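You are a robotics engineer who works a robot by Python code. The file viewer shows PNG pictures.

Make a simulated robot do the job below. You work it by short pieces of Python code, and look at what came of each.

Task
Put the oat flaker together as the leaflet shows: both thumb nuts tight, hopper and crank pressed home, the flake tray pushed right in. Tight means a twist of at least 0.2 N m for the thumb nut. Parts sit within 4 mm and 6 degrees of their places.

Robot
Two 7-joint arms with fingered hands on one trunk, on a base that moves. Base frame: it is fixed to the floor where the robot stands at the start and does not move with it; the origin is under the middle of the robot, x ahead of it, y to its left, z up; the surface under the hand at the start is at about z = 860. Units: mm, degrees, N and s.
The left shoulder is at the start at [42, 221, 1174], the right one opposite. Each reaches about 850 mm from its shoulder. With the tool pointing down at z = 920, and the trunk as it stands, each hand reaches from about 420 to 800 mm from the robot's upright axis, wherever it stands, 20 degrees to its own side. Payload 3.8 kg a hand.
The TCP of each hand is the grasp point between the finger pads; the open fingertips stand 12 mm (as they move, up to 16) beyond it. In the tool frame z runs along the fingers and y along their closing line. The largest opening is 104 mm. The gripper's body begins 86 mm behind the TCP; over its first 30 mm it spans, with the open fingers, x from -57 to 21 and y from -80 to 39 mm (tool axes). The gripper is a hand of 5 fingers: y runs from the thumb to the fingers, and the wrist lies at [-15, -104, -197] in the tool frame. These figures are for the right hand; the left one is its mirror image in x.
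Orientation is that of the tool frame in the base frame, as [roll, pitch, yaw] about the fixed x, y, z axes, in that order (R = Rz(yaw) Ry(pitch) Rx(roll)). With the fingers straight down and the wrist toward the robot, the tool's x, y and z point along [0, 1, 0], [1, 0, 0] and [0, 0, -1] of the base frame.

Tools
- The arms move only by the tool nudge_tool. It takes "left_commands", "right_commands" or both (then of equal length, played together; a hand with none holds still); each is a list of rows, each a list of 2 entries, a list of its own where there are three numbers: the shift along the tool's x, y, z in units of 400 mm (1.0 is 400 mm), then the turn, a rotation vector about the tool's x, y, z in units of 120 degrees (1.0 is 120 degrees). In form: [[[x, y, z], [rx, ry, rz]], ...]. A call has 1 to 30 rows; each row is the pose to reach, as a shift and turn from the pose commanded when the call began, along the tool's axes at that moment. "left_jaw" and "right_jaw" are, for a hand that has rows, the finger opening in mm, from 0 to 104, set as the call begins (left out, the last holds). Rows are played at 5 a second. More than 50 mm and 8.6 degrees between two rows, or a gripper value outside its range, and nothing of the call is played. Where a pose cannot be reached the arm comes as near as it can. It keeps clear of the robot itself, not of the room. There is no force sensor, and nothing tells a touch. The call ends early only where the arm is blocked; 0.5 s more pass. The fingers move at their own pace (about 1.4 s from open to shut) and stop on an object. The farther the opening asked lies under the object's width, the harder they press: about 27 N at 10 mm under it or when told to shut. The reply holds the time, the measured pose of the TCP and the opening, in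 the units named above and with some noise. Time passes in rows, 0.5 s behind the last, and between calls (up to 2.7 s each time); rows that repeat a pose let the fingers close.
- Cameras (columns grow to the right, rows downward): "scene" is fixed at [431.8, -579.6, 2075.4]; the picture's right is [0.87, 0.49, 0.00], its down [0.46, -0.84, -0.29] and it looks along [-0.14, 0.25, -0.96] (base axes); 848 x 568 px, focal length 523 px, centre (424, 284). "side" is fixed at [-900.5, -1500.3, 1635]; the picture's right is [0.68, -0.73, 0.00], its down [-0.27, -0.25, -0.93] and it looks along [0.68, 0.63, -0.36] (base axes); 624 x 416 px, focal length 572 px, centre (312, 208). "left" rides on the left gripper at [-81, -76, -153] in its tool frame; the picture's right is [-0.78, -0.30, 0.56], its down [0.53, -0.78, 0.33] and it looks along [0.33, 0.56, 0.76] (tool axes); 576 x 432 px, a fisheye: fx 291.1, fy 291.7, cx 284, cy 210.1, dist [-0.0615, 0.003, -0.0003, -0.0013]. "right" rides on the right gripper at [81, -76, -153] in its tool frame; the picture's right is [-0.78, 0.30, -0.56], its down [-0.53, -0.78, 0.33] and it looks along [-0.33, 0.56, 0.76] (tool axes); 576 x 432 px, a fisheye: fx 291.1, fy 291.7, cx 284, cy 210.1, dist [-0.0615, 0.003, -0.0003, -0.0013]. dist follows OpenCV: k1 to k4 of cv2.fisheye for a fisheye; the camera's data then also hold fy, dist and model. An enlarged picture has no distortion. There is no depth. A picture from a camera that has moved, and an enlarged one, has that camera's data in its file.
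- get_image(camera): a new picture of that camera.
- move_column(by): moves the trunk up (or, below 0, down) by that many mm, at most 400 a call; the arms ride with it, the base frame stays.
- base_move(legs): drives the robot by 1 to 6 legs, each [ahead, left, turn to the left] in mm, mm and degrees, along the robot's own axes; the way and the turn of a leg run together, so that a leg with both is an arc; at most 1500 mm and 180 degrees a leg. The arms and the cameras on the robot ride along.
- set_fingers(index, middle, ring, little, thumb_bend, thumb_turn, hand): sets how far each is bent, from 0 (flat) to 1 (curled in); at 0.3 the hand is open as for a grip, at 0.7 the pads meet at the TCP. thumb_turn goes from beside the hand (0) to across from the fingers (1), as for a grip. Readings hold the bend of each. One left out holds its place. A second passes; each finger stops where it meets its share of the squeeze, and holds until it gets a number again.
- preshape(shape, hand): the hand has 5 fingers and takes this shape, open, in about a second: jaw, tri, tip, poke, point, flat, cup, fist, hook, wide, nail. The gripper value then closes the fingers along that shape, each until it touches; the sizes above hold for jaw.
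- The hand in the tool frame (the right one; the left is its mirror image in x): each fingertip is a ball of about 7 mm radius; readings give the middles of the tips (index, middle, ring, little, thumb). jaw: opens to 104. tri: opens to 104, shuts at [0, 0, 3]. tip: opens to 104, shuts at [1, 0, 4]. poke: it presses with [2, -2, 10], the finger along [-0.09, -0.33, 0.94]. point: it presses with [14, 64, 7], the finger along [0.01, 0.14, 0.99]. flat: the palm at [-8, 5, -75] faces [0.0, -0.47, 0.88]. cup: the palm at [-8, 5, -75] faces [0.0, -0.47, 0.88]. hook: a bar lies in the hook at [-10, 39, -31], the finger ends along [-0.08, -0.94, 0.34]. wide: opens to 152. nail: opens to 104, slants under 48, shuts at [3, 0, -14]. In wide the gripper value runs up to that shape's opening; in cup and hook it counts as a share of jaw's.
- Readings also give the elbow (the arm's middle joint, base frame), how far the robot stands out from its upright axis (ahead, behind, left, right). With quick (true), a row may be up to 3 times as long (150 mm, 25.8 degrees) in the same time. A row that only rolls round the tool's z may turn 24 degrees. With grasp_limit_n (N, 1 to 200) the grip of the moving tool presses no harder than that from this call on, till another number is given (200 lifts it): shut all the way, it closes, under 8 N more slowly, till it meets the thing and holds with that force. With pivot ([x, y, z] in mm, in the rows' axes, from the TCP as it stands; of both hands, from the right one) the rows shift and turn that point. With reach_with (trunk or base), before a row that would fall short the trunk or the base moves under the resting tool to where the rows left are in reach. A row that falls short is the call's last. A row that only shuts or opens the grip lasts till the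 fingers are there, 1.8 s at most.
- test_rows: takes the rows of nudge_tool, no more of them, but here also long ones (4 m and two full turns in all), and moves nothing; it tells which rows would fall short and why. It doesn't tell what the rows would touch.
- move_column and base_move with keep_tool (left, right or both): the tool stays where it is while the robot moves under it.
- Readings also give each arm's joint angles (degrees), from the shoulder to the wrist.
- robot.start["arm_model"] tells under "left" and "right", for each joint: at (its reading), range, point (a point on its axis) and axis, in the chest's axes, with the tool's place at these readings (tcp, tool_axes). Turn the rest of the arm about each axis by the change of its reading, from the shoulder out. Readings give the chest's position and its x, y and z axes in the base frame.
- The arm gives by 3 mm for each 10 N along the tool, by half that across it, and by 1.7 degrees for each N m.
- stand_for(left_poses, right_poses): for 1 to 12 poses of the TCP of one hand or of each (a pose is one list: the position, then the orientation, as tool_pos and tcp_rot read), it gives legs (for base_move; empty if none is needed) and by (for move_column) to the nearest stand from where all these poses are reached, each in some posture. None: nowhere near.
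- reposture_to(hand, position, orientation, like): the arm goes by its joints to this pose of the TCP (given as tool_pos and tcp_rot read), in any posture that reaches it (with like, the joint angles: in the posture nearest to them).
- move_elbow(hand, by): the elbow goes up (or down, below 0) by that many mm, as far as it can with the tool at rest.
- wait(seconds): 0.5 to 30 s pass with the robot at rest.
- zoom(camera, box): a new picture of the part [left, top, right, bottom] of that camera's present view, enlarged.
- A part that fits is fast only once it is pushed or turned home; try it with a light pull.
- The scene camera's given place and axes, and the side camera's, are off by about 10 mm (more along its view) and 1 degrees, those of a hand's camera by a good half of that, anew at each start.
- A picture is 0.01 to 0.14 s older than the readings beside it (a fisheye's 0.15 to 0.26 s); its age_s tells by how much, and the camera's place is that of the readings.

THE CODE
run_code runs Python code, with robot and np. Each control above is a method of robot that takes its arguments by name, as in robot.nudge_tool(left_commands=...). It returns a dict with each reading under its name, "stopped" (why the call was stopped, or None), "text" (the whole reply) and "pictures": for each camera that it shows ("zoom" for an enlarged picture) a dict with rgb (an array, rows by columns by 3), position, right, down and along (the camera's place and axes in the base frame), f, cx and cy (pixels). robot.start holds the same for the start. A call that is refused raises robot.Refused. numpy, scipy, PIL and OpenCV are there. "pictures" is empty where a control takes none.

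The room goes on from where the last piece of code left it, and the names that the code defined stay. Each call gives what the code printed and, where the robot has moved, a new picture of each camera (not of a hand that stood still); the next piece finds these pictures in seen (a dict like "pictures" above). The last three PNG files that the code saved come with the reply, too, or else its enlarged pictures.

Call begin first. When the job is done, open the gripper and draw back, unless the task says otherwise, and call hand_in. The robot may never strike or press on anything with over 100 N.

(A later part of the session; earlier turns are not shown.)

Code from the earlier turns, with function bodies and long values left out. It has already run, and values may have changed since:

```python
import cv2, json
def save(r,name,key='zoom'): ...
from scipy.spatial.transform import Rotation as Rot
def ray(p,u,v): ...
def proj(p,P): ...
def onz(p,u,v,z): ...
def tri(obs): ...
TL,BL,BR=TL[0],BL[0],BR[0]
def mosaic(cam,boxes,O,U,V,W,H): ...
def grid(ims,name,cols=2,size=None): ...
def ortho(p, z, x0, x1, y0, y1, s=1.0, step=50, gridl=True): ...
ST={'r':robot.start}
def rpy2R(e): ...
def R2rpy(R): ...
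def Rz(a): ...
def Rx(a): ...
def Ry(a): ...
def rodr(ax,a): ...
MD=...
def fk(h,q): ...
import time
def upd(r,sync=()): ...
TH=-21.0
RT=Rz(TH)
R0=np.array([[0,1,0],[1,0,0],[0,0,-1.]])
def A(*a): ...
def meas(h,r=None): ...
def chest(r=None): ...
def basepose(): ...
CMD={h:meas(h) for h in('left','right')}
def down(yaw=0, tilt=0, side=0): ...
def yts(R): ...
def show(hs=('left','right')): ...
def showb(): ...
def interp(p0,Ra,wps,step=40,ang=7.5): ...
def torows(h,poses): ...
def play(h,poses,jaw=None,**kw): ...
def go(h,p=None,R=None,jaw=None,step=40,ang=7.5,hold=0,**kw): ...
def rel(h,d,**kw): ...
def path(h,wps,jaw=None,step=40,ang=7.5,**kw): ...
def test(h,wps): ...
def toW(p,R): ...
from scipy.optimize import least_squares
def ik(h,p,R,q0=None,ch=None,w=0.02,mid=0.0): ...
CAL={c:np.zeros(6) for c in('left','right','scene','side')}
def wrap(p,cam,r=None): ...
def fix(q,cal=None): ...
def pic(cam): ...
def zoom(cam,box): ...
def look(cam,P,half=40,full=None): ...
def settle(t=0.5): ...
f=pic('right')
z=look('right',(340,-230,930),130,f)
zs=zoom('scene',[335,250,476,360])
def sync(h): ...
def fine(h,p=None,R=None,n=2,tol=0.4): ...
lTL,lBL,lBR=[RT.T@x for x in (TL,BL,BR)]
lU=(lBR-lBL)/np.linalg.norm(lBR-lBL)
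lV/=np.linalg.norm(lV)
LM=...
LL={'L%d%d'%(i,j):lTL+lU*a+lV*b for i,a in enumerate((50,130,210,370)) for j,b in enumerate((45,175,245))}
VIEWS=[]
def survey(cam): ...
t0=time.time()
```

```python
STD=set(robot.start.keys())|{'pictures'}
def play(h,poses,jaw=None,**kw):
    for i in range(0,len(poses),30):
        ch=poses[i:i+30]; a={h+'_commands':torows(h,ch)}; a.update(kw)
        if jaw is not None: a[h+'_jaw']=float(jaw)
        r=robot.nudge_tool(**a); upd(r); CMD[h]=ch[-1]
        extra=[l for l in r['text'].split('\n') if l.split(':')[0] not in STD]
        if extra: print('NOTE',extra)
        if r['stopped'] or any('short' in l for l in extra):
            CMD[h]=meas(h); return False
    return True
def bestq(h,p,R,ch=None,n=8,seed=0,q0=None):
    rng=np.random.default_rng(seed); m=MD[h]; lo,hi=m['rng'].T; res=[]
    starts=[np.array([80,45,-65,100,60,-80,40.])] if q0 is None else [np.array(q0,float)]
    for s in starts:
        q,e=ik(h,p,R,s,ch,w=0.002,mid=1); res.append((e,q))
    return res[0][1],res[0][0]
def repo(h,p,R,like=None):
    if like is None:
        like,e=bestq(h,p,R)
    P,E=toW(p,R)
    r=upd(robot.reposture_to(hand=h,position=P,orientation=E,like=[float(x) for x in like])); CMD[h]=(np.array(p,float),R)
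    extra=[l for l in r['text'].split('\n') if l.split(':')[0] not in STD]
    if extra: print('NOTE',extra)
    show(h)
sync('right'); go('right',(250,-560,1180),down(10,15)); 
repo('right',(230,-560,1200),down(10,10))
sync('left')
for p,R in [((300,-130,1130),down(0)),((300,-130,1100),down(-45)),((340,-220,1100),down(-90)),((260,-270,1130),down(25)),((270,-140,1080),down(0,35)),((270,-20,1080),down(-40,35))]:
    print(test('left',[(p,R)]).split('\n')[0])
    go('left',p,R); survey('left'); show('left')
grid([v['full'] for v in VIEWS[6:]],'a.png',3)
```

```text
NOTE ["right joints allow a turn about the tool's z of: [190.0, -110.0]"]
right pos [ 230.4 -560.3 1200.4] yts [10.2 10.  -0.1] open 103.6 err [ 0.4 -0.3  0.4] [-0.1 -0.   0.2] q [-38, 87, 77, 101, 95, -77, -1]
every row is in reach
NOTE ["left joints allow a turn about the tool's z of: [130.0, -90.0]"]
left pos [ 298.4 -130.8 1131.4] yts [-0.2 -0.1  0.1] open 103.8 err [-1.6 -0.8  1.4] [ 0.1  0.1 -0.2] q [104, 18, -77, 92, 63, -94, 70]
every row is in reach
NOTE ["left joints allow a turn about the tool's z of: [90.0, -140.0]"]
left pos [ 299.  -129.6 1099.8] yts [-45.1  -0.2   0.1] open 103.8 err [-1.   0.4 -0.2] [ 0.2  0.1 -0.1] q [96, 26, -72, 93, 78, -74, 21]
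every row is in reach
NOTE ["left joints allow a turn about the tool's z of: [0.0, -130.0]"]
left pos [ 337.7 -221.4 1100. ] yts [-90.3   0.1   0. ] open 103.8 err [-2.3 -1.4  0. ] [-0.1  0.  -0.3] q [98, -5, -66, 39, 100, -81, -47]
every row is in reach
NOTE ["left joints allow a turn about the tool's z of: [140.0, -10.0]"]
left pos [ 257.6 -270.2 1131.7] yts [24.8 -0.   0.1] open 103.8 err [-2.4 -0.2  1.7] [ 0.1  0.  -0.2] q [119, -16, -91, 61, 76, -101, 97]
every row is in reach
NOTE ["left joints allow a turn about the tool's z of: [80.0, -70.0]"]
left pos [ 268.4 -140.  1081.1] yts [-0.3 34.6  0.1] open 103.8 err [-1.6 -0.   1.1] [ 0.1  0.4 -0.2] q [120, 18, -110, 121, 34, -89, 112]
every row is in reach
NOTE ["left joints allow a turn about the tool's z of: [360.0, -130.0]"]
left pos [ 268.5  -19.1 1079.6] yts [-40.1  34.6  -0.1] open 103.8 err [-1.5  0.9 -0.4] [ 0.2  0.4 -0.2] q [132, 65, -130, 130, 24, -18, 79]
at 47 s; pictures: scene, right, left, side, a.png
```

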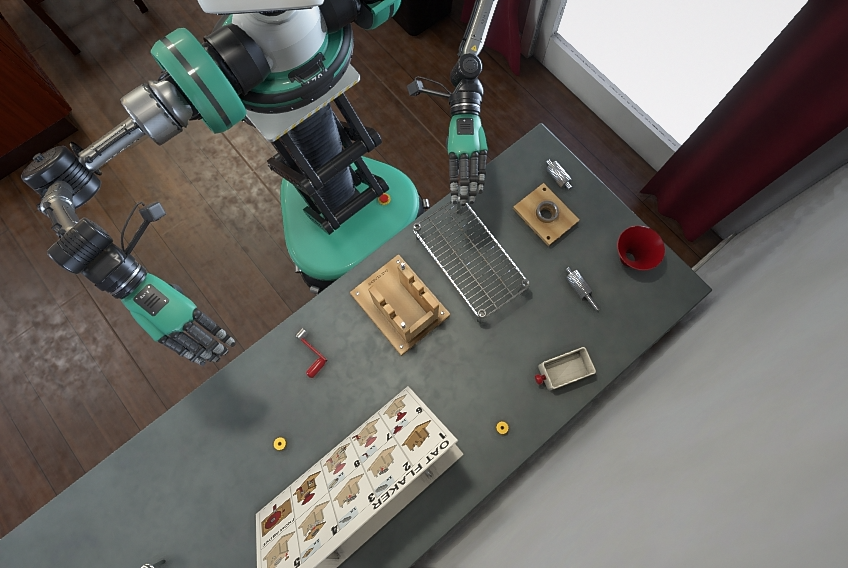

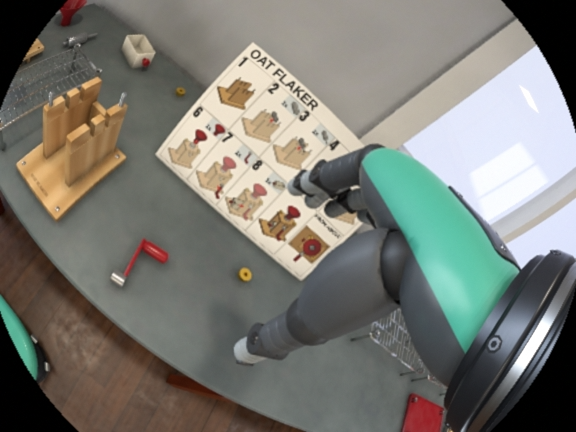

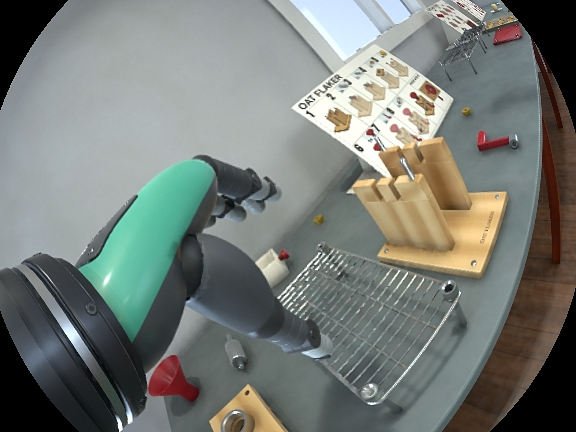

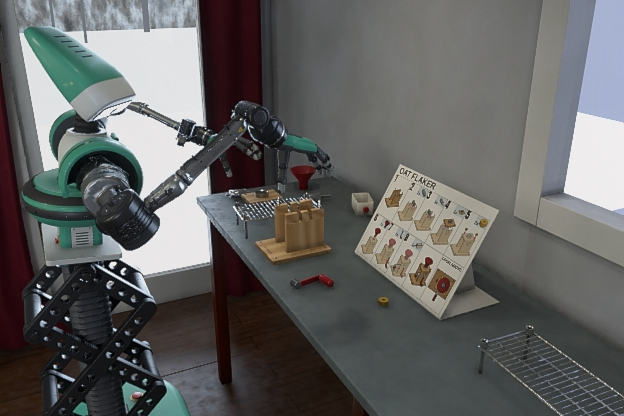

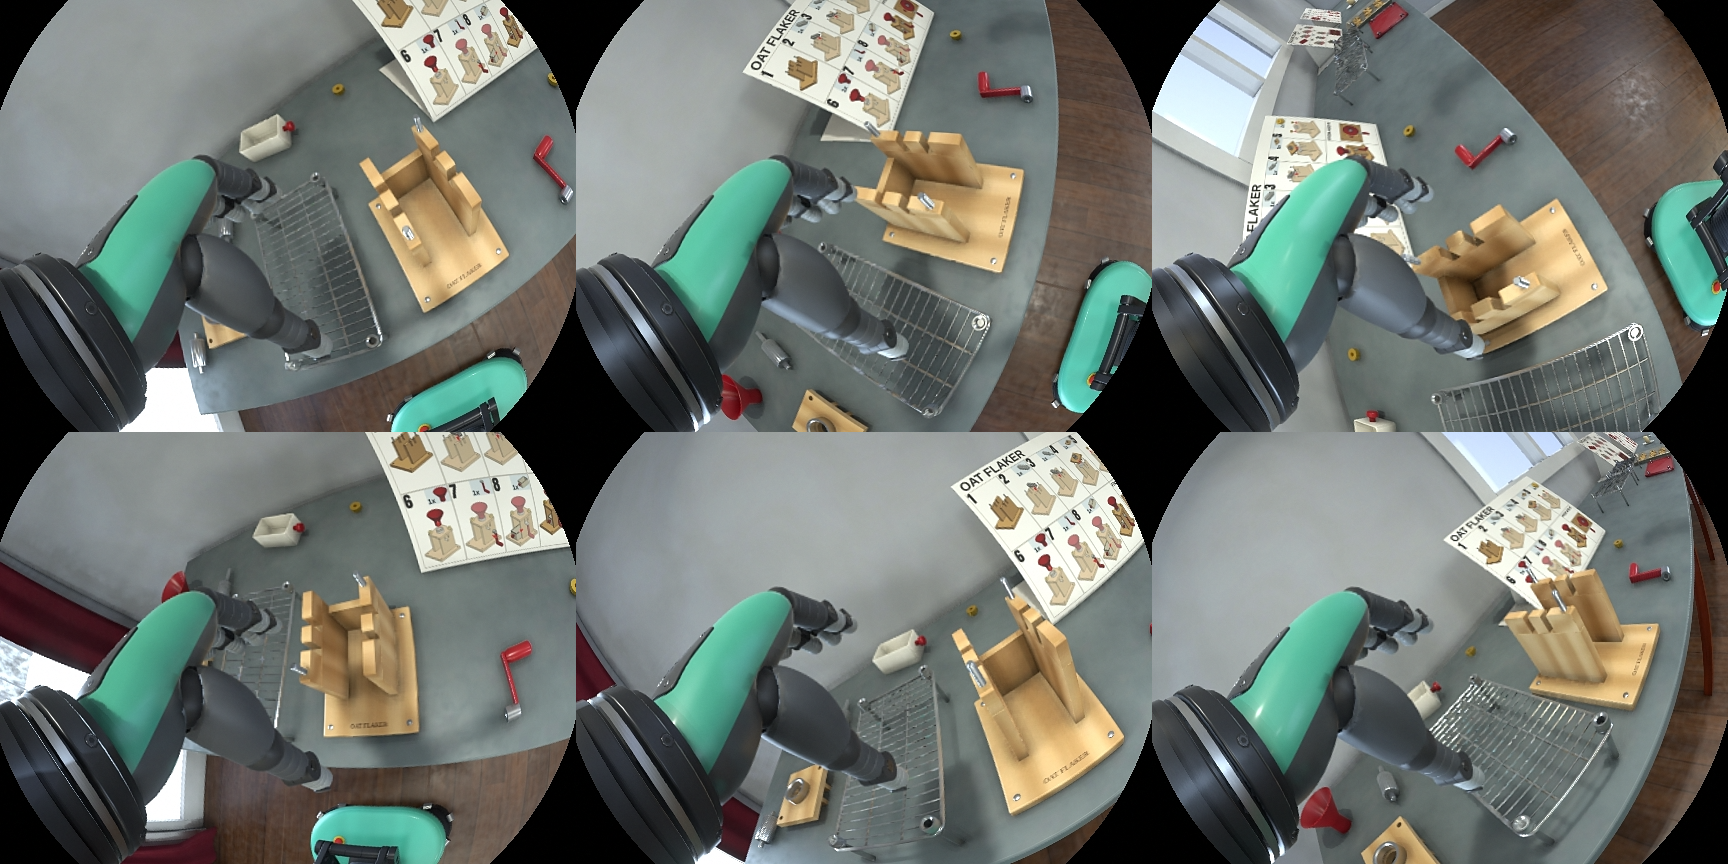

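```python
STD|={"left joints allow a turn about the tool's z of","right joints allow a turn about the tool's z of"}
survey('right')
for cam in('scene','side'):
    f=pic(cam); v={'full':f,'cam':cam,'z':{}}
    for k,P in {**LM,**LL}.items():
        z=look(cam,P,90,f)
        if z is not None: v['z'][k]=z
    VIEWS.append(v)
def patch(z,P,U,V,hw,hh,s):
    a=(np.arange(-hw*s,hw*s+1))/s; b=(np.arange(-hh*s,hh*s+1))/s
    G=P+a[None,:,None]*U+b[:,None,None]*V
    uv=proj(z,G).astype(np.float32)
    return cv2.remap(z['rgb'],uv[...,0],uv[...,1],cv2.INTER_LINEAR)
def gray(i): return cv2.GaussianBlur(cv2.cvtColor(i,cv2.COLOR_RGB2GRAY).astype(np.float32),(0,0),1.2)
def ncc(img,tpl):
    c=cv2.matchTemplate(gray(img),gray(tpl),cv2.TM_CCOEFF_NORMED); _,mx,_,(x,y)=cv2.minMaxLoc(c)
    dx=dy=0
    if 0<x<c.shape[1]-1 and 0<y<c.shape[0]-1:
        dx=0.5*(c[y,x-1]-c[y,x+1])/(c[y,x-1]-2*mx+c[y,x+1]); dy=0.5*(c[y-1,x]-c[y+1,x])/(c[y-1,x]-2*mx+c[y+1,x])
    return x+dx-(c.shape[1]-1)/2,y+dy-(c.shape[0]-1)/2,mx
EU,EV=A(0,-1,0),A(-1,0,0)
def match_all(PT,lU,lV,srch=25):
    OBS=[]
    for k in list(LL)+['TX']:
        U,V=(EU,EV) if k=='TX' else (lU,lV); hw,hh=(32,7) if k=='TX' else (22,22)
        ref=0 if k=='TX' else len(VIEWS)-1
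        zr=fix(VIEWS[ref]['z'][k]); tpl=patch(zr,PT[k],U,V,hw,hh,3)
        for i,v in enumerate(VIEWS):
            if k not in v['z']: continue
            z=fix(v['z'][k]); dx,dy,c=ncc(patch(z,PT[k],U,V,hw+srch,hh+srch,3),tpl)
            if c>0.85: OBS.append((i,k,proj(z,PT[k]+U*dx/3+V*dy/3),z,c))
    return OBS
PT={**{k:v.copy() for k,v in LM.items()},**{k:v.copy() for k,v in LL.items()}}
OBS=match_all(PT,lU,lV)
print(len(OBS),[sum(o[0]==i for o in OBS) for i in range(len(VIEWS))])
def ba(OBS):
    keys=sorted({o[1] for o in OBS}); cams=list(CAL)
    x0=np.r_[np.concatenate([CAL[c] for c in cams]),np.concatenate([PT[k] for k in keys])]
    def f(x,raw=False):
        cal={c:x[6*i:6*i+6] for i,c in enumerate(cams)}; out=[]
        for i,k,uv,z,c in OBS:
            P=x[24+3*keys.index(k):][:3]; z=fix(z,cal); d=np.linalg.norm(P-z['position'])
            out.append((proj(z,P)-uv)/z['f']*min(d,700))
        if raw: return np.array(out)
        pri=[cal[c]/(A(5,5,5,.6,.6,.6) if c in('left','right') else A(15,15,15,1,1,1))*0.15 for c in cams]
        return np.r_[np.concatenate(out),np.concatenate(pri)]
    s=least_squares(f,x0,loss='soft_l1',f_scale=0.4,max_nfev=40)
    for i,c in enumerate(cams): CAL[c]=s.x[6*i:6*i+6]
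    for j,k in enumerate(keys): PT[k]=s.x[24+3*j:27+3*j]
    e=f(s.x,True); print('rms',np.sqrt((e**2).mean()),'med',np.median(np.linalg.norm(e,axis=1)))
    for c in cams: print(c,CAL[c])
    return e
e=ba(OBS)
for i in range(len(VIEWS)): print(i,VIEWS[i]['cam'],[(o[1],round(float(np.linalg.norm(x)),1)) for o,x in zip(OBS,e) if o[0]==i])
print(PT['TX'])
```

```text
108 [6, 4, 1, 12, 6, 7, 6, 9, 4, 6, 11, 10, 12, 1, 13]
rms 0.9647064770098933 med 0.9157869742515339
left [ 0.29 -1.16 -5.55  0.06 -0.05  0.17]
right [-5.89  6.56  6.76  0.5  -0.02  0.69]
scene [ 0.06 -0.14 -0.03 -0.67 -0.28  0.16]
side [-0.71 11.38 -3.29  0.04  0.57  0.16]
0 right [('L00', 0.8), ('L01', 1.1), ('L02', 1.1), ('L12', 1.1), ('L22', 0.7), ('TX', 0.2)]
1 right [('L22', 0.4), ('L31', 0.5), ('L32', 1.5), ('TX', 0.4)]
2 right [('TX', 0.3)]
3 right [('L00', 1.6), ('L01', 0.8), ('L02', 0.5), ('L10', 1.0), ('L11', 0.7), ('L12', 0.4), ('L20', 0.6), ('L21', 0.7), ('L22', 0.6), ('L30', 1.0), ('L31', 0.4), ('L32', 0.3)]
4 right [('L01', 0.9), ('L02', 1.2), ('L11', 1.2), ('L12', 1.2), ('L32', 2.2), ('TX', 1.9)]
5 right [('L01', 0.5), ('L02', 1.0), ('L11', 0.6), ('L12', 0.9), ('L31', 1.4), ('L32', 1.3), ('TX', 2.3)]
6 left [('L01', 1.0), ('L02', 1.0), ('L11', 1.4), ('L12', 1.5), ('L22', 3.7), ('L32', 6.8)]
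7 left [('L00', 1.0), ('L01', 0.6), ('L02', 0.8), ('L10', 0.7), ('L11', 0.3), ('L12', 0.7), ('L21', 0.3), ('L22', 0.4), ('L32', 0.1)]
8 left [('L20', 2.0), ('L30', 1.7), ('L31', 2.0), ('L32', 1.6)]
9 left [('L01', 1.5), ('L02', 0.8), ('L11', 2.0), ('L12', 1.5), ('L21', 3.5), ('L22', 3.3)]
10 left [('L00', 0.5), ('L01', 0.9), ('L02', 1.7), ('L10', 1.0), ('L11', 1.3), ('L12', 1.5), ('L20', 0.9), ('L21', 0.5), ('L22', 0.5), ('L31', 0.6), ('L32', 0.3)]
11 left [('L00', 0.5), ('L01', 1.4), ('L10', 0.7), ('L11', 1.6), ('L20', 0.8), ('L21', 1.2), ('L22', 1.4), ('L30', 0.3), ('L31', 1.2), ('L32', 1.7)]
12 right [('L00', 0.9), ('L01', 1.1), ('L02', 1.0), ('L10', 1.2), ('L11', 1.0), ('L12', 1.2), ('L20', 1.3), ('L21', 0.8), ('L22', 0.8), ('L31', 1.1), ('L32', 1.3), ('TX', 2.4)]
13 scene [('TX', 0.0)]
14 side [('L00', 0.2), ('L01', 0.0), ('L02', 0.3), ('L10', 0.2), ('L11', 0.1), ('L12', 0.4), ('L20', 0.3), ('L21', 0.1), ('L22', 0.3), ('L30', 1.6), ('L31', 0.5), ('L32', 0.0), ('TX', 0.3)]
[ 257.06 -244.79  879.28]
at 48 s; pictures: scene, side, 393_zoom.png, 394_zoom.png, 395_zoom.png
```

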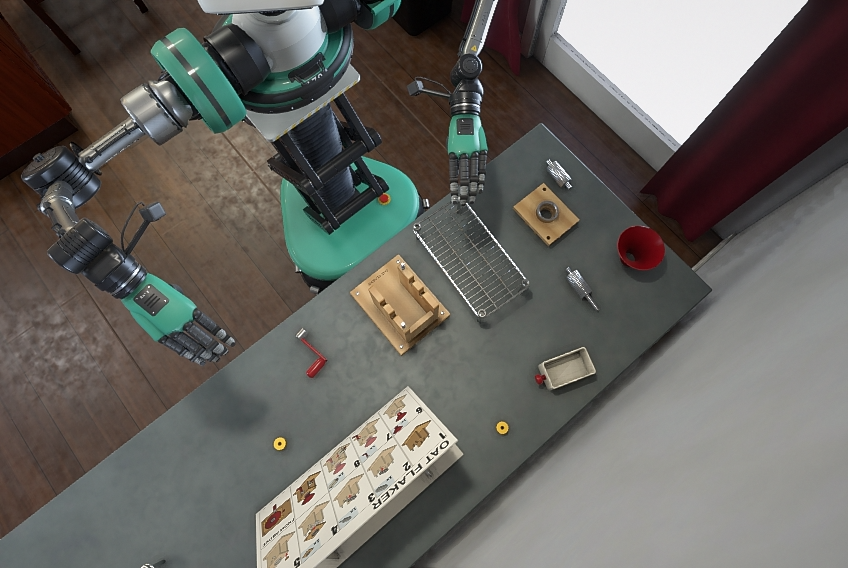

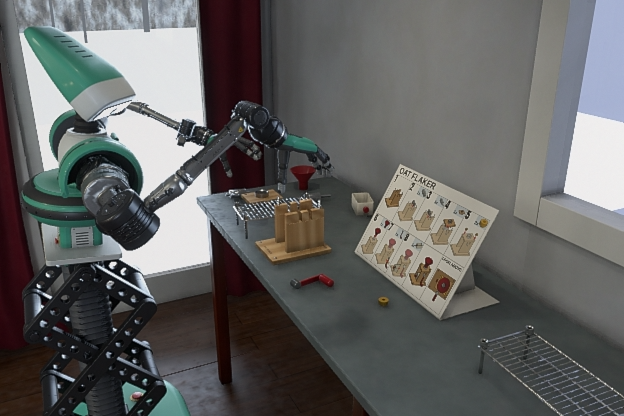

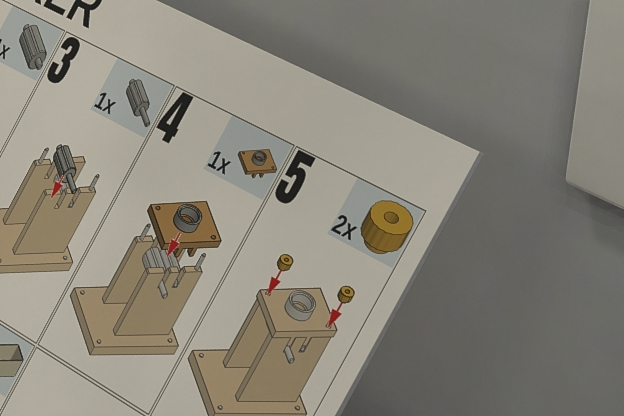

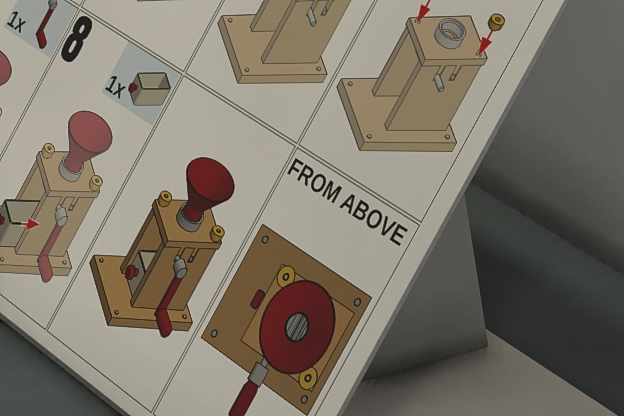

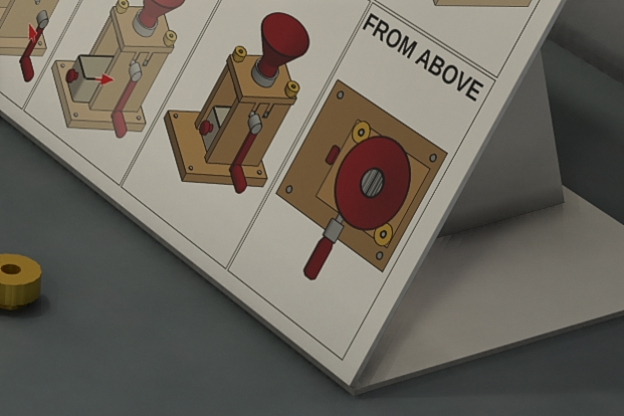

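```python
def ba(OBS,loss='linear',pr=True):
    keys=sorted({o[1] for o in OBS}); cams=list(CAL)
    x0=np.r_[np.concatenate([CAL[c] for c in cams]),np.concatenate([PT[k] for k in keys])]
    ki=np.array([keys.index(o[1]) for o in OBS]); ci=np.array([cams.index(o[3]['cam']) for o in OBS])
    P0=np.array([o[3]['p0'] for o in OBS]); TR=np.array([o[3]['tR'] for o in OBS])
    D=[]
    for o in OBS:
        z=dict(o[3]); z['right'],z['down'],z['along']=z['M0'].T; D.append(z['tR'].T@ray(z,*o[2])[1])
    D=np.array(D)
    def f(x,raw=False):
        c=x[:24].reshape(4,6)[ci]; P=x[24:].reshape(-1,3)[ki]
        d=Rot.from_rotvec(c[:,3:],degrees=True).apply(D)
        w=np.einsum('nji,nj->ni',TR,P-P0)-c[:,:3]; L=np.linalg.norm(w,axis=1,keepdims=True)
        out=(w-d*(w*d).sum(1,keepdims=True))*np.minimum(1,500/L)
        if raw: return np.einsum('nij,nj->ni',TR,out)
        return np.r_[out.ravel(),(x[:24].reshape(4,6)/np.array([[5,5,5,.6,.6,.6]]*2+[[15,15,15,1,1,1]]*2)).ravel()*0.15]
    s=least_squares(f,x0,loss=loss,f_scale=0.5,max_nfev=200,x_scale='jac')
    for i,c in enumerate(cams): CAL[c]=s.x[6*i:6*i+6]
    for j,k in enumerate(keys): PT[k]=s.x[24+3*j:27+3*j]
    e=f(s.x,True); print('rms',np.sqrt((e**2).sum(1).mean()),'med',np.median(np.linalg.norm(e,axis=1)))
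    if pr:
        for c in cams: print(c,CAL[c])
    return e
for it in range(3):
    e=ba(OBS,pr=False)
    Q=np.array([PT[k] for k in LL]); n=np.linalg.svd(Q-Q.mean(0))[2][2]
    lU=lU-n*(lU@n); lU/=np.linalg.norm(lU); lV=lV-n*(lV@n)-lU*(lV@lU); lV/=np.linalg.norm(lV)
    OBS=match_all(PT,lU,lV,15)
e=ba(OBS); print((Q-Q.mean(0))@n)
for i in range(len(VIEWS)): print(i,VIEWS[i]['cam'],[(o[1],round(float(np.linalg.norm(x)),1)) for o,x in zip(OBS,e) if o[0]==i])
print(PT['TX'])
def sheet(keys,name,hw=15,s=4):
    ims=[]
    for k in keys:
        for i,v in enumerate(VIEWS):
            if k in v['z']:
                im=patch(fix(v['z'][k]),PT[k],EU,EV,hw,hw,s).copy()
                c=hw*s; cv2.drawMarker(im,(c,c),(0,255,0),0,8,1); cv2.putText(im,'%d%s'%(i,k),(1,11),0,0.4,(0,255,255),1)
            else: im=np.zeros((2*hw*s+1,2*hw*s+1,3),np.uint8)
            ims.append(im)
    grid(ims,name,len(VIEWS))
d=PT['TX']-LM['TX']
for k in('FL','FR','RL','RR','SL','SR'): PT[k]=LM[k]+d
sheet(['FL','FR','RL','RR','SL','SR','N1','N2'],'a.png')
```

```text
rms 0.7027253903899053 med 0.6638590428289654
rms 0.7273364549730067 med 0.6277108585519295
rms 0.7267860178105499 med 0.6262190031478545
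rms 0.7266756715925586 med 0.6257727182245101
left [ 1.47 -0.74 -4.84  0.01 -0.09  0.23]
right [-5.4   6.36  5.91  0.5  -0.01  0.64]
scene [ 0.39 -3.1  -8.22 -0.55 -0.15 -0.23]
side [-8.43 13.6  -0.46 -0.18  0.31  0.02]
[-0.03 -0.23 -0.12  0.08  0.09  0.09  0.04  0.08  0.24  0.04 -0.32  0.03]
0 right [('L00', 0.8), ('L01', 1.0), ('L02', 1.1), ('L12', 1.0), ('L22', 0.7), ('TX', 0.6)]
1 right [('L22', 0.7), ('L31', 0.4), ('L32', 0.9), ('TX', 0.3)]
2 right [('TX', 1.0)]
3 right [('L00', 1.4), ('L01', 1.1), ('L02', 0.9), ('L10', 1.1), ('L11', 0.9), ('L12', 0.7), ('L20', 0.8), ('L21', 0.8), ('L22', 0.7), ('L30', 0.4), ('L31', 0.6), ('L32', 0.4)]
4 right [('L01', 0.7), ('L02', 0.8), ('L11', 0.6), ('L12', 0.8), ('L32', 1.1), ('TX', 1.5)]
5 right [('L01', 0.4), ('L02', 0.5), ('L11', 0.4), ('L12', 0.5), ('L31', 0.5), ('L32', 0.4), ('TX', 1.4)]
6 left [('L01', 0.9), ('L02', 0.8), ('L11', 0.8), ('L12', 0.9), ('L22', 1.4), ('L32', 1.3)]
7 left [('L00', 0.4), ('L01', 0.4), ('L02', 0.5), ('L10', 0.2), ('L11', 0.3), ('L12', 0.5), ('L21', 0.2), ('L22', 0.2), ('L32', 0.2), ('TX', 1.1)]
8 left [('L20', 0.7), ('L30', 0.4), ('L31', 0.9), ('L32', 1.0), ('TX', 0.1)]
9 left [('L01', 0.6), ('L02', 0.4), ('L11', 0.6), ('L12', 0.5), ('L21', 1.0), ('L22', 1.1), ('TX', 0.8)]
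10 left [('L00', 0.6), ('L01', 0.7), ('L02', 0.9), ('L10', 0.6), ('L11', 0.7), ('L12', 0.8), ('L20', 0.6), ('L21', 0.5), ('L22', 0.5), ('L31', 0.6), ('L32', 0.4), ('TX', 1.0)]
11 left [('L00', 0.4), ('L01', 1.0), ('L10', 0.5), ('L11', 1.0), ('L20', 0.5), ('L21', 0.8), ('L22', 0.9), ('L30', 0.4), ('L31', 0.6), ('L32', 0.8), ('TX', 1.7)]
12 right [('L00', 0.9), ('L01', 0.9), ('L02', 1.0), ('L10', 0.9), ('L11', 1.0), ('L12', 1.1), ('L20', 1.0), ('L21', 0.9), ('L22', 0.9), ('L31', 0.9), ('L32', 1.1), ('TX', 0.7)]
13 scene [('L00', 0.0), ('L01', 0.0), ('L02', 0.1), ('L10', 0.0), ('L11', 0.1), ('L12', 0.2), ('L20', 0.1), ('L21', 0.0), ('L22', 0.2), ('L31', 0.3), ('L32', 0.1), ('TX', 0.3)]
14 side [('L00', 0.0), ('L01', 0.1), ('L02', 0.1), ('L10', 0.1), ('L11', 0.0), ('L12', 0.1), ('L20', 0.1), ('L21', 0.1), ('L22', 0.2), ('L30', 0.1), ('L31', 0.2), ('L32', 0.1), ('TX', 0.1)]
[ 255.83 -242.33  877.19]
at 48 s; pictures: a.png
```

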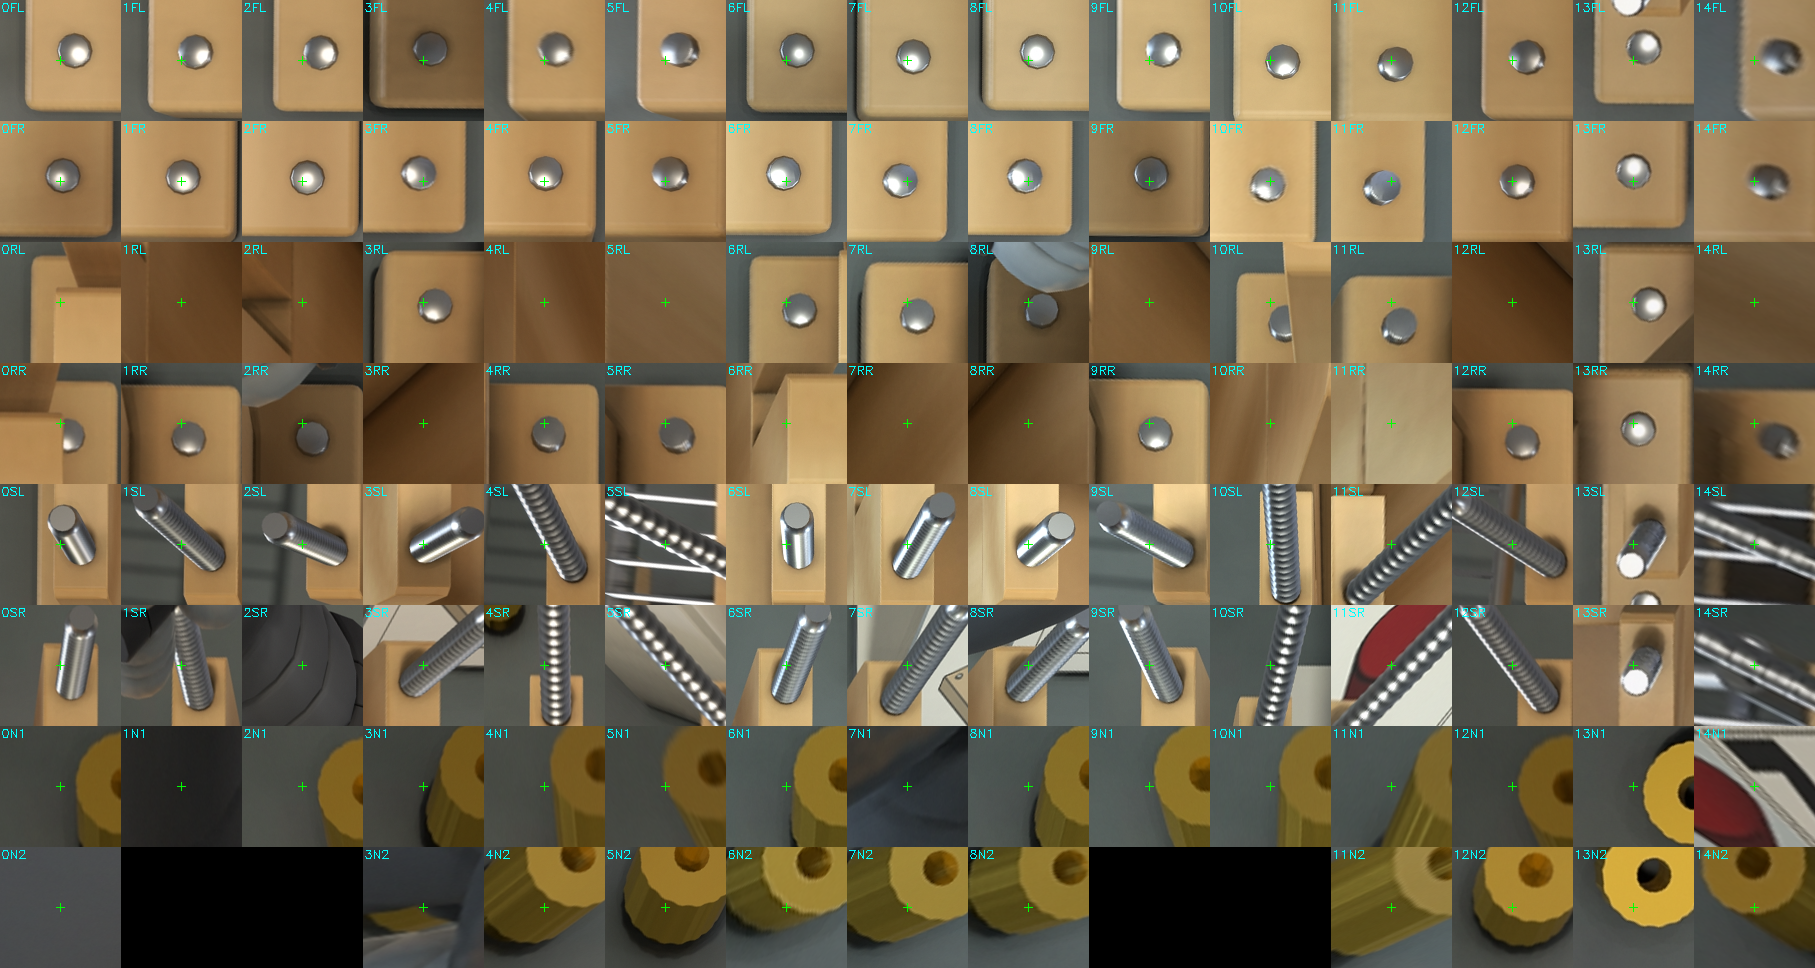

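```python
def circfit(z,P,r,srch=6,s=6,U=EU,V=EV):
    hw=int(r+srch+3); im=patch(z,P,U,V,hw,hw,s).astype(np.float32); im=cv2.GaussianBlur(im,(0,0),1.2)
    gx=cv2.Sobel(im,cv2.CV_32F,1,0); gy=cv2.Sobel(im,cv2.CV_32F,0,1)
    th=np.linspace(0,2*np.pi,60,endpoint=False); o=np.arange(-srch*s,srch*s+1); X,Y=np.meshgrid(o,o); sc_=0
    for t in th:
        mx=(hw*s+X+r*s*np.cos(t)).astype(np.float32); my=(hw*s+Y+r*s*np.sin(t)).astype(np.float32)
        g=cv2.remap(gx*np.cos(t)+gy*np.sin(t),mx,my,cv2.INTER_LINEAR); sc_=sc_+np.sqrt(np.linalg.norm(g,axis=2))
    y,x=np.unravel_index(np.argmax(sc_),sc_.shape)
    return P+U*X[y,x]/s+V*Y[y,x]/s,sc_.max()/60
good={'FL':range(14),'FR':range(14),'RL':[3,6,7,8,11,13],'RR':[1,2,4,5,9,12,13]}
OB2=[]
for k,vs in good.items():
    for i in vs:
        z=fix(VIEWS[i]['z'][k]); P,c=circfit(z,PT[k],4.1); OB2.append((i,k,proj(z,P),z,c))
def sh(i,k,x,y,hw=15,s=4):
    z=fix(VIEWS[i]['z'][k]); col=i*121; return (i,k,proj(z,PT[k]+EU*((x-col)-hw*s)/s+EV*((y%121)-hw*s)/s),z,1)
OB3=[sh(0,'SL',62,519),sh(2,'SL',274,525),sh(6,'SL',797,515),sh(7,'SL',941,505),sh(8,'SL',1061,525),sh(9,'SL',1109,513),sh(13,'SL',1631,565),
     sh(0,'SR',82,620),sh(6,'SR',818,614),sh(13,'SR',1636,682),sh(8,'SR',1077,619),sh(9,'SR',1132,613),
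     sh(4,'N1',598,763),sh(9,'N1',1199,775),sh(6,'N1',841,775),sh(13,'N1',1694,794),sh(5,'N1',716,762),
     sh(4,'N2',578,856),sh(5,'N2',692,854),sh(6,'N2',814,863),sh(7,'N2',940,868),sh(8,'N2',1069,866),sh(12,'N2',1535,870),sh(13,'N2',1654,875)]
e=ba(OBS+OB2+OB3,'soft_l1')
ALL=OBS+OB2+OB3
for i in range(len(VIEWS)):
    m=np.array([o[0]==i for o in ALL]); print(i,VIEWS[i]['cam'],e[m].mean(0),e[m].std(0),[(o[1],round(float(np.linalg.norm(x)),1)) for o,x in zip(ALL,e) if o[0]==i and o[1][0]!='L'])
for k in LM: print(k,PT[k])
for v in VIEWS[:13]:
    f=v['full']; print(f['cam'],f['tR'].T@(f['p0']-f['tp']),Rot.from_matrix(f['tR'].T@f['M0']).as_rotvec(degrees=True))
sheet(['FL','FR','SL','SR','N1','N2'],'a.png')
```

```text
rms 0.7865038458893849 med 0.6247932082461214
left [ 1.68 -0.62 -5.24  0.03 -0.11  0.24]
right [-5.14  5.8   5.81  0.46 -0.06  0.64]
scene [-1.66 -1.56 -6.71 -0.63 -0.27 -0.21]
side [-8.51 11.46 -1.46 -0.16  0.25  0.07]
0 right [0.19 0.84 0.02] [0.37 0.23 0.1 ] [('TX', 0.6), ('FL', 0.8), ('FR', 0.7), ('SL', 0.6), ('SR', 1.3)]
1 right [0.19 0.23 0.04] [0.32 0.25 0.08] [('TX', 0.2), ('FL', 0.1), ('FR', 0.1), ('RR', 0.4)]
2 right [0.31 0.93 0.24] [0.2  0.31 0.12] [('TX', 1.1), ('FL', 1.2), ('FR', 1.2), ('RR', 1.3), ('SL', 0.4)]
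3 right [-0.44  0.1  -0.6 ] [0.19 0.2  0.42] [('FL', 0.4), ('FR', 0.4), ('RL', 1.0)]
4 right [-0.54 -0.26 -0.3 ] [0.4  0.21 0.21] [('TX', 1.4), ('FL', 1.3), ('FR', 1.2), ('RR', 0.8), ('N1', 0.2), ('N2', 0.4)]
5 right [-0.46  0.05 -0.39] [0.35 0.52 0.39] [('TX', 1.5), ('FL', 1.7), ('FR', 1.5), ('RR', 0.6), ('N1', 1.4), ('N2', 0.6)]
6 left [-0.51 -0.42 -0.01] [0.37 0.35 0.1 ] [('FL', 0.6), ('FR', 0.9), ('RL', 0.4), ('SL', 0.2), ('SR', 0.4), ('N1', 0.5), ('N2', 0.8)]
7 left [ 0.28 -0.21  0.22] [0.26 0.23 0.17] [('TX', 0.9), ('FL', 0.8), ('FR', 0.9), ('RL', 0.6), ('SL', 0.8), ('N2', 0.6)]
8 left [-0.03  0.07 -0.19] [0.11 0.33 0.33] [('TX', 0.1), ('FL', 0.1), ('FR', 0.0), ('RL', 0.2), ('SL', 0.1), ('SR', 1.0), ('N2', 0.5)]
9 left [-0.47 -0.41 -0.31] [0.34 0.14 0.2 ] [('TX', 1.0), ('FL', 0.8), ('FR', 0.5), ('RR', 0.8), ('SL', 0.9), ('SR', 0.5), ('N1', 0.6)]
10 left [ 0.31 -0.05  0.47] [0.36 0.15 0.15] [('TX', 0.8), ('FL', 1.3), ('FR', 0.9)]
11 left [ 0.82  0.63 -0.  ] [0.46 0.3  0.19] [('TX', 1.6), ('FL', 1.8), ('FR', 2.0), ('RL', 1.8)]
12 right [0.68 0.01 0.6 ] [0.19 0.17 0.28] [('TX', 0.8), ('FL', 0.8), ('FR', 0.7), ('RR', 1.1), ('N2', 1.3)]
13 scene [-0.01  0.01  0.  ] [0.21 0.16 0.04] [('TX', 0.3), ('FL', 0.1), ('FR', 0.2), ('RL', 0.2), ('RR', 0.6), ('SL', 0.1), ('SR', 0.2), ('N1', 0.8), ('N2', 0.0)]
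14 side [-0.  0. -0.] [0.06 0.04 0.05] [('TX', 0.1)]
FL [ 258.27 -181.8   876.93]
FR [ 257.5  -305.71  876.7 ]
RL [ 423.58 -182.59  876.13]
RR [ 421.51 -307.22  878.28]
SL [ 313.23 -204.41 1027.21]
SR [ 412.41 -284.64 1026.57]
N1 [ 704.52 -249.12  874.96]
N2 [ 414.95 -645.05  875.18]
TX [ 255.79 -242.36  876.69]
right [  80.01  -77.2  -150.33] [-38.65  38.26 143.65]
right [  82.39  -76.18 -152.42] [-38.75  38.47 143.62]
right [  82.69  -76.62 -151.44] [-38.77  38.52 143.69]
right [  81.33  -78.42 -152.19] [-38.6   38.48 143.46]
right [  80.    -75.53 -152.33] [-38.5   38.39 143.6 ]
right [  81.07  -76.15 -152.03] [-38.36  38.62 143.61]
left [ -80.31  -76.38 -150.51] [ -38.73  -38.49 -143.67]
left [ -81.73  -78.87 -152.67] [ -38.62  -38.45 -143.64]
left [ -81.36  -77.92 -152.74] [ -38.59  -38.41 -143.59]
left [ -78.21  -76.97 -150.24] [ -38.62  -38.52 -143.6 ]
left [ -80.03  -79.06 -152.5 ] [ -38.7   -38.51 -143.6 ]
left [ -81.61  -77.98 -153.12] [ -38.59  -38.51 -143.78]
right [  82.91  -77.61 -150.71] [-38.72  38.5  143.45]
at 48 s; pictures: a.png
```

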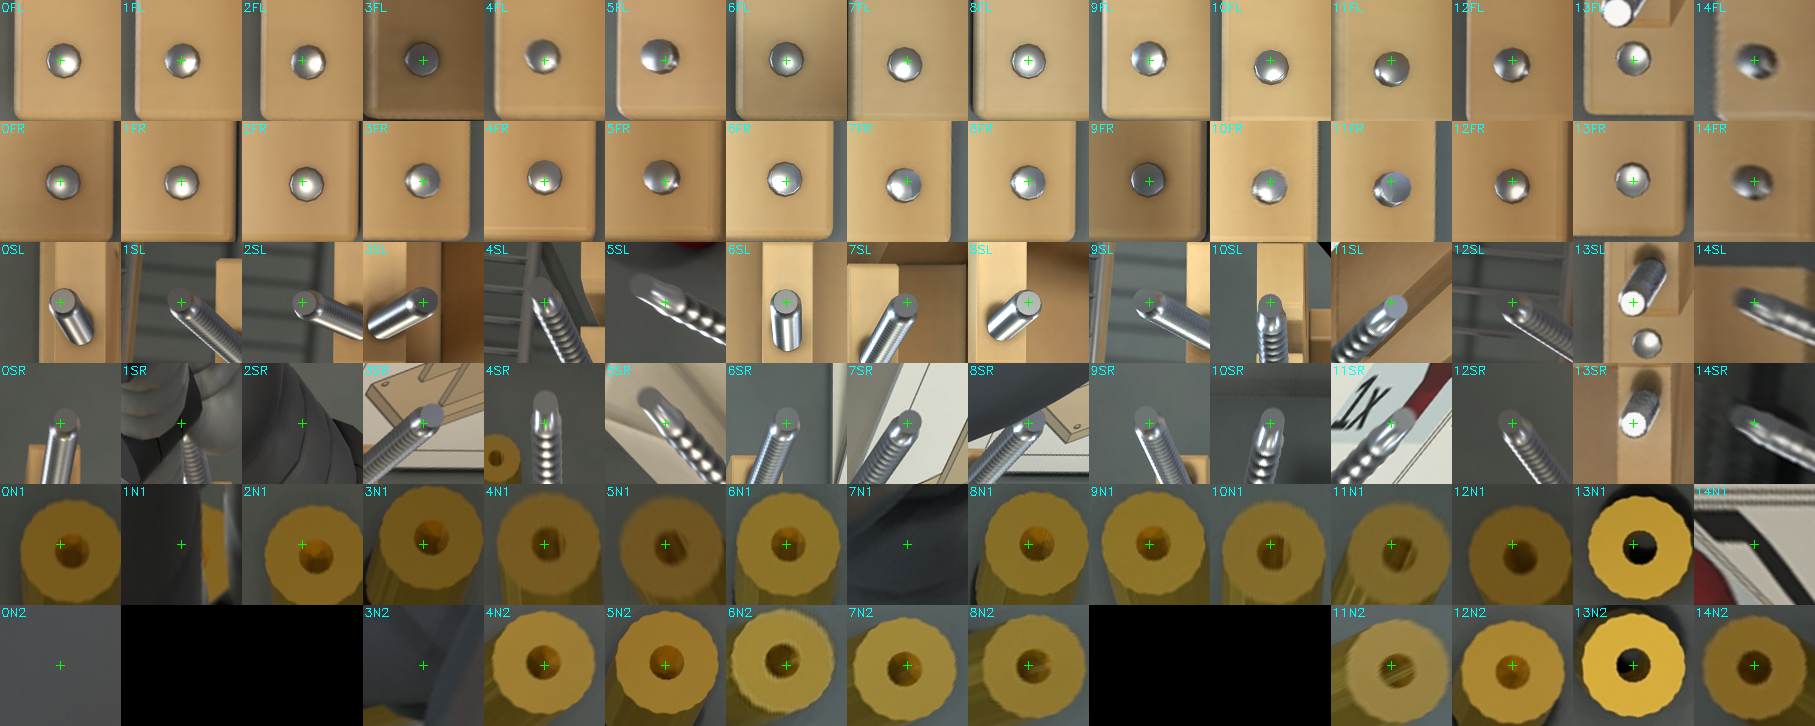

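```python
MNT={}
for c in('left','right'):
    fs=[v['full'] for v in VIEWS if v['cam']==c]
    MNT[c]=(np.mean([f['tR'].T@(f['p0']-f['tp']) for f in fs],0),Rot.from_matrix([f['tR'].T@f['M0'] for f in fs]).mean().as_matrix())
def setmix(z,a,b):
    if z['cam'] not in MNT: return
    if 'pg' not in z: z['pg']=z['p0'].copy(); z['Mg']=z['M0'].copy()
    pt=z['tp']+z['tR']@MNT[z['cam']][0]; Mt=z['tR']@MNT[z['cam']][1]
    z['p0']=pt+a*(z['pg']-pt); z['M0']=Rot.from_rotvec(b*Rot.from_matrix(z['Mg']@Mt.T).as_rotvec()).as_matrix()@Mt
for a,b in [(0,0),(1,0),(0,1),(0.5,0.5),(1,1)]:
    for o in ALL: setmix(o[3],a,b)
    print(a,b); e=ba(ALL,'soft_l1',pr=(a==0 and b==0))
```

```text
0 0
rms 0.7490519531638794 med 0.5928830137813044
left [ 1.86 -0.89 -4.98 -0.14 -0.13  0.23]
right [-4.77  5.56  5.8   0.39 -0.34  0.47]
scene [-2.5   1.11 -0.49 -0.82 -0.47 -0.17]
side [-10.54   3.99  -1.56  -0.2    0.     0.14]
1 0
rms 0.9822599125702086 med 0.6722369228735671
0 1
rms 0.7013930650124269 med 0.5779874892590536
0.5 0.5
rms 0.6208610523782155 med 0.44134560377574367
1 1
rms 0.7865038434140094 med 0.6247932682185113
at 48 s; pictures: none, as the robot has not moved
```

```python
def wrap(p,cam,r=None):
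    q=dict(p); q['cam']=cam
    q['p0']=RT.T@np.array(p['position'],float); M=RT.T@np.array([p['right'],p['down'],p['along']],float).T
    U,_,Vt=np.linalg.svd(M); q['M0']=U@Vt
    if cam in('left','right'): q['tp'],q['tR']=meas(cam,r)
    else: q['tp'],q['tR']=np.zeros(3),np.eye(3)
    setmix(q,0.5,0.6)
    return fix(q)
for v in VIEWS:
    for z in list(v['z'].values())+[v['full']]+([v['frame']] if v.get('frame') else []): setmix(z,0.5,0.6)
OB3b=[]
for k,vs in {'SL':[0,1,2,3,6,7,8,9,11,13],'SR':[0,3,4,6,7,9,10,12,13]}.items():
    for i in vs:
        z=fix(VIEWS[i]['z'][k]); P,c=circfit(z,PT[k]+A(0,0,0.7),2.8,3); OB3b.append((i,k,proj(z,P),z,c))
for k,vs in {'N1':[0,2,3,4,6,8,9,12,13],'N2':[4,5,6,7,8,12,13,14]}.items():
    for i in vs:
        z=fix(VIEWS[i]['z'][k]); P,c=circfit(z,PT[k],12.8,4); OB3b.append((i,k,proj(z,P),z,c))
ALL=OBS+OB2+OB3b
e=ba(ALL,'soft_l1')
for k in LM: print(k,PT[k])
def plane(z,O,U,V,a0,a1,b0,b1,s=4,step=10,lab=''):
    # a along U (to the right), b along V (upward)
    O,U,V=[np.array(x,float) for x in(O,U,V)]
    a=np.arange(a0,a1,(1/s)*np.sign(a1-a0)); b=np.arange(b1,b0,-1/s)
    G=O+a[None,:,None]*U+b[:,None,None]*V; uv=proj(fix(z),G).astype(np.float32)
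    im=cv2.remap(z['rgb'],uv[...,0],uv[...,1],cv2.INTER_CUBIC).copy(); ov=im.copy()
    AS=np.arange(np.ceil(min(a0,a1)/step)*step,max(a0,a1),step); BS=np.arange(np.ceil(b0/step)*step,b1,step)
    for x in AS: c=int(round(abs(x-a0)*s)); cv2.line(ov,(c,0),(c,im.shape[0]),(0,255,255),1)
    for y in BS: r=int(round((b1-y)*s)); cv2.line(ov,(0,r),(im.shape[1],r),(0,255,255),1)
    im=cv2.addWeighted(im,0.75,ov,0.25,0); k=1 if step*s>=36 else 2
    for x in AS[::k]: cv2.putText(im,'%g'%x,(int(abs(x-a0)*s)+1,11),0,0.35,(255,255,0),1)
    for y in BS[::k]: cv2.putText(im,'%g'%y,(1,int((b1-y)*s)-2),0,0.35,(255,255,0),1)
    cv2.putText(im,lab,(40,im.shape[0]-5),0,0.5,(255,255,255),1)
    return im
def top(z,h,c,hu,hv=None,s=4,step=10,lab=''):
    hv=hv or hu; return plane(z,(0,0,h),(0,1,0),(1,0,0),c[1]+hv,c[1]-hv,c[0]-hu,c[0]+hu,s,step,lab)
def sidev(z,v,c,hu,hz=None,s=4,step=10,lab=''):   # plane v=const, c=(u,z)
    hz=hz or hu; return plane(z,(0,v,0),(1,0,0),(0,0,1),c[0]-hu,c[0]+hu,c[1]-hz,c[1]+hz,s,step,lab)
def frontv(z,u,c,hv,hz=None,s=4,step=10,lab=''):  # plane u=const, c=(v,z)
    hz=hz or hv; return plane(z,(u,0,0),(0,1,0),(0,0,1),c[0]+hv,c[0]-hv,c[1]-hz,c[1]+hz,s,step,lab)
grid([top(VIEWS[i]['frame'],1002,(362,-244),75,60,4,lab=str(i)) for i in (0,1,6,9)],'a.png',4)
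grid([sidev(VIEWS[5]['frame'],-291.5,(362,950),85,90,4),sidev(VIEWS[11]['frame'],-197.5,(362,950),85,90,4)],'b.png',2)
```

```text
rms 0.6640990749283441 med 0.4742948354299417
left [ 1.48 -1.   -4.95 -0.09 -0.1   0.21]
right [-5.26  6.06  5.21  0.47 -0.16  0.54]
scene [-2.78  0.16 -3.16 -0.74 -0.39 -0.12]
side [-6.97  6.67 -2.32 -0.15  0.13  0.2 ]
FL [ 258.74 -182.3   876.72]
FR [ 258.15 -306.33  876.43]
RL [ 423.75 -182.94  876.51]
RR [ 423.15 -307.5   876.98]
SL [ 312.99 -204.39 1026.92]
SR [ 411.34 -284.46 1026.61]
N1 [ 704.92 -250.93  875.19]
N2 [ 416.14 -646.66  875.  ]
TX [ 256.53 -242.79  876.15]
at 48 s; pictures: a.png, b.png
```

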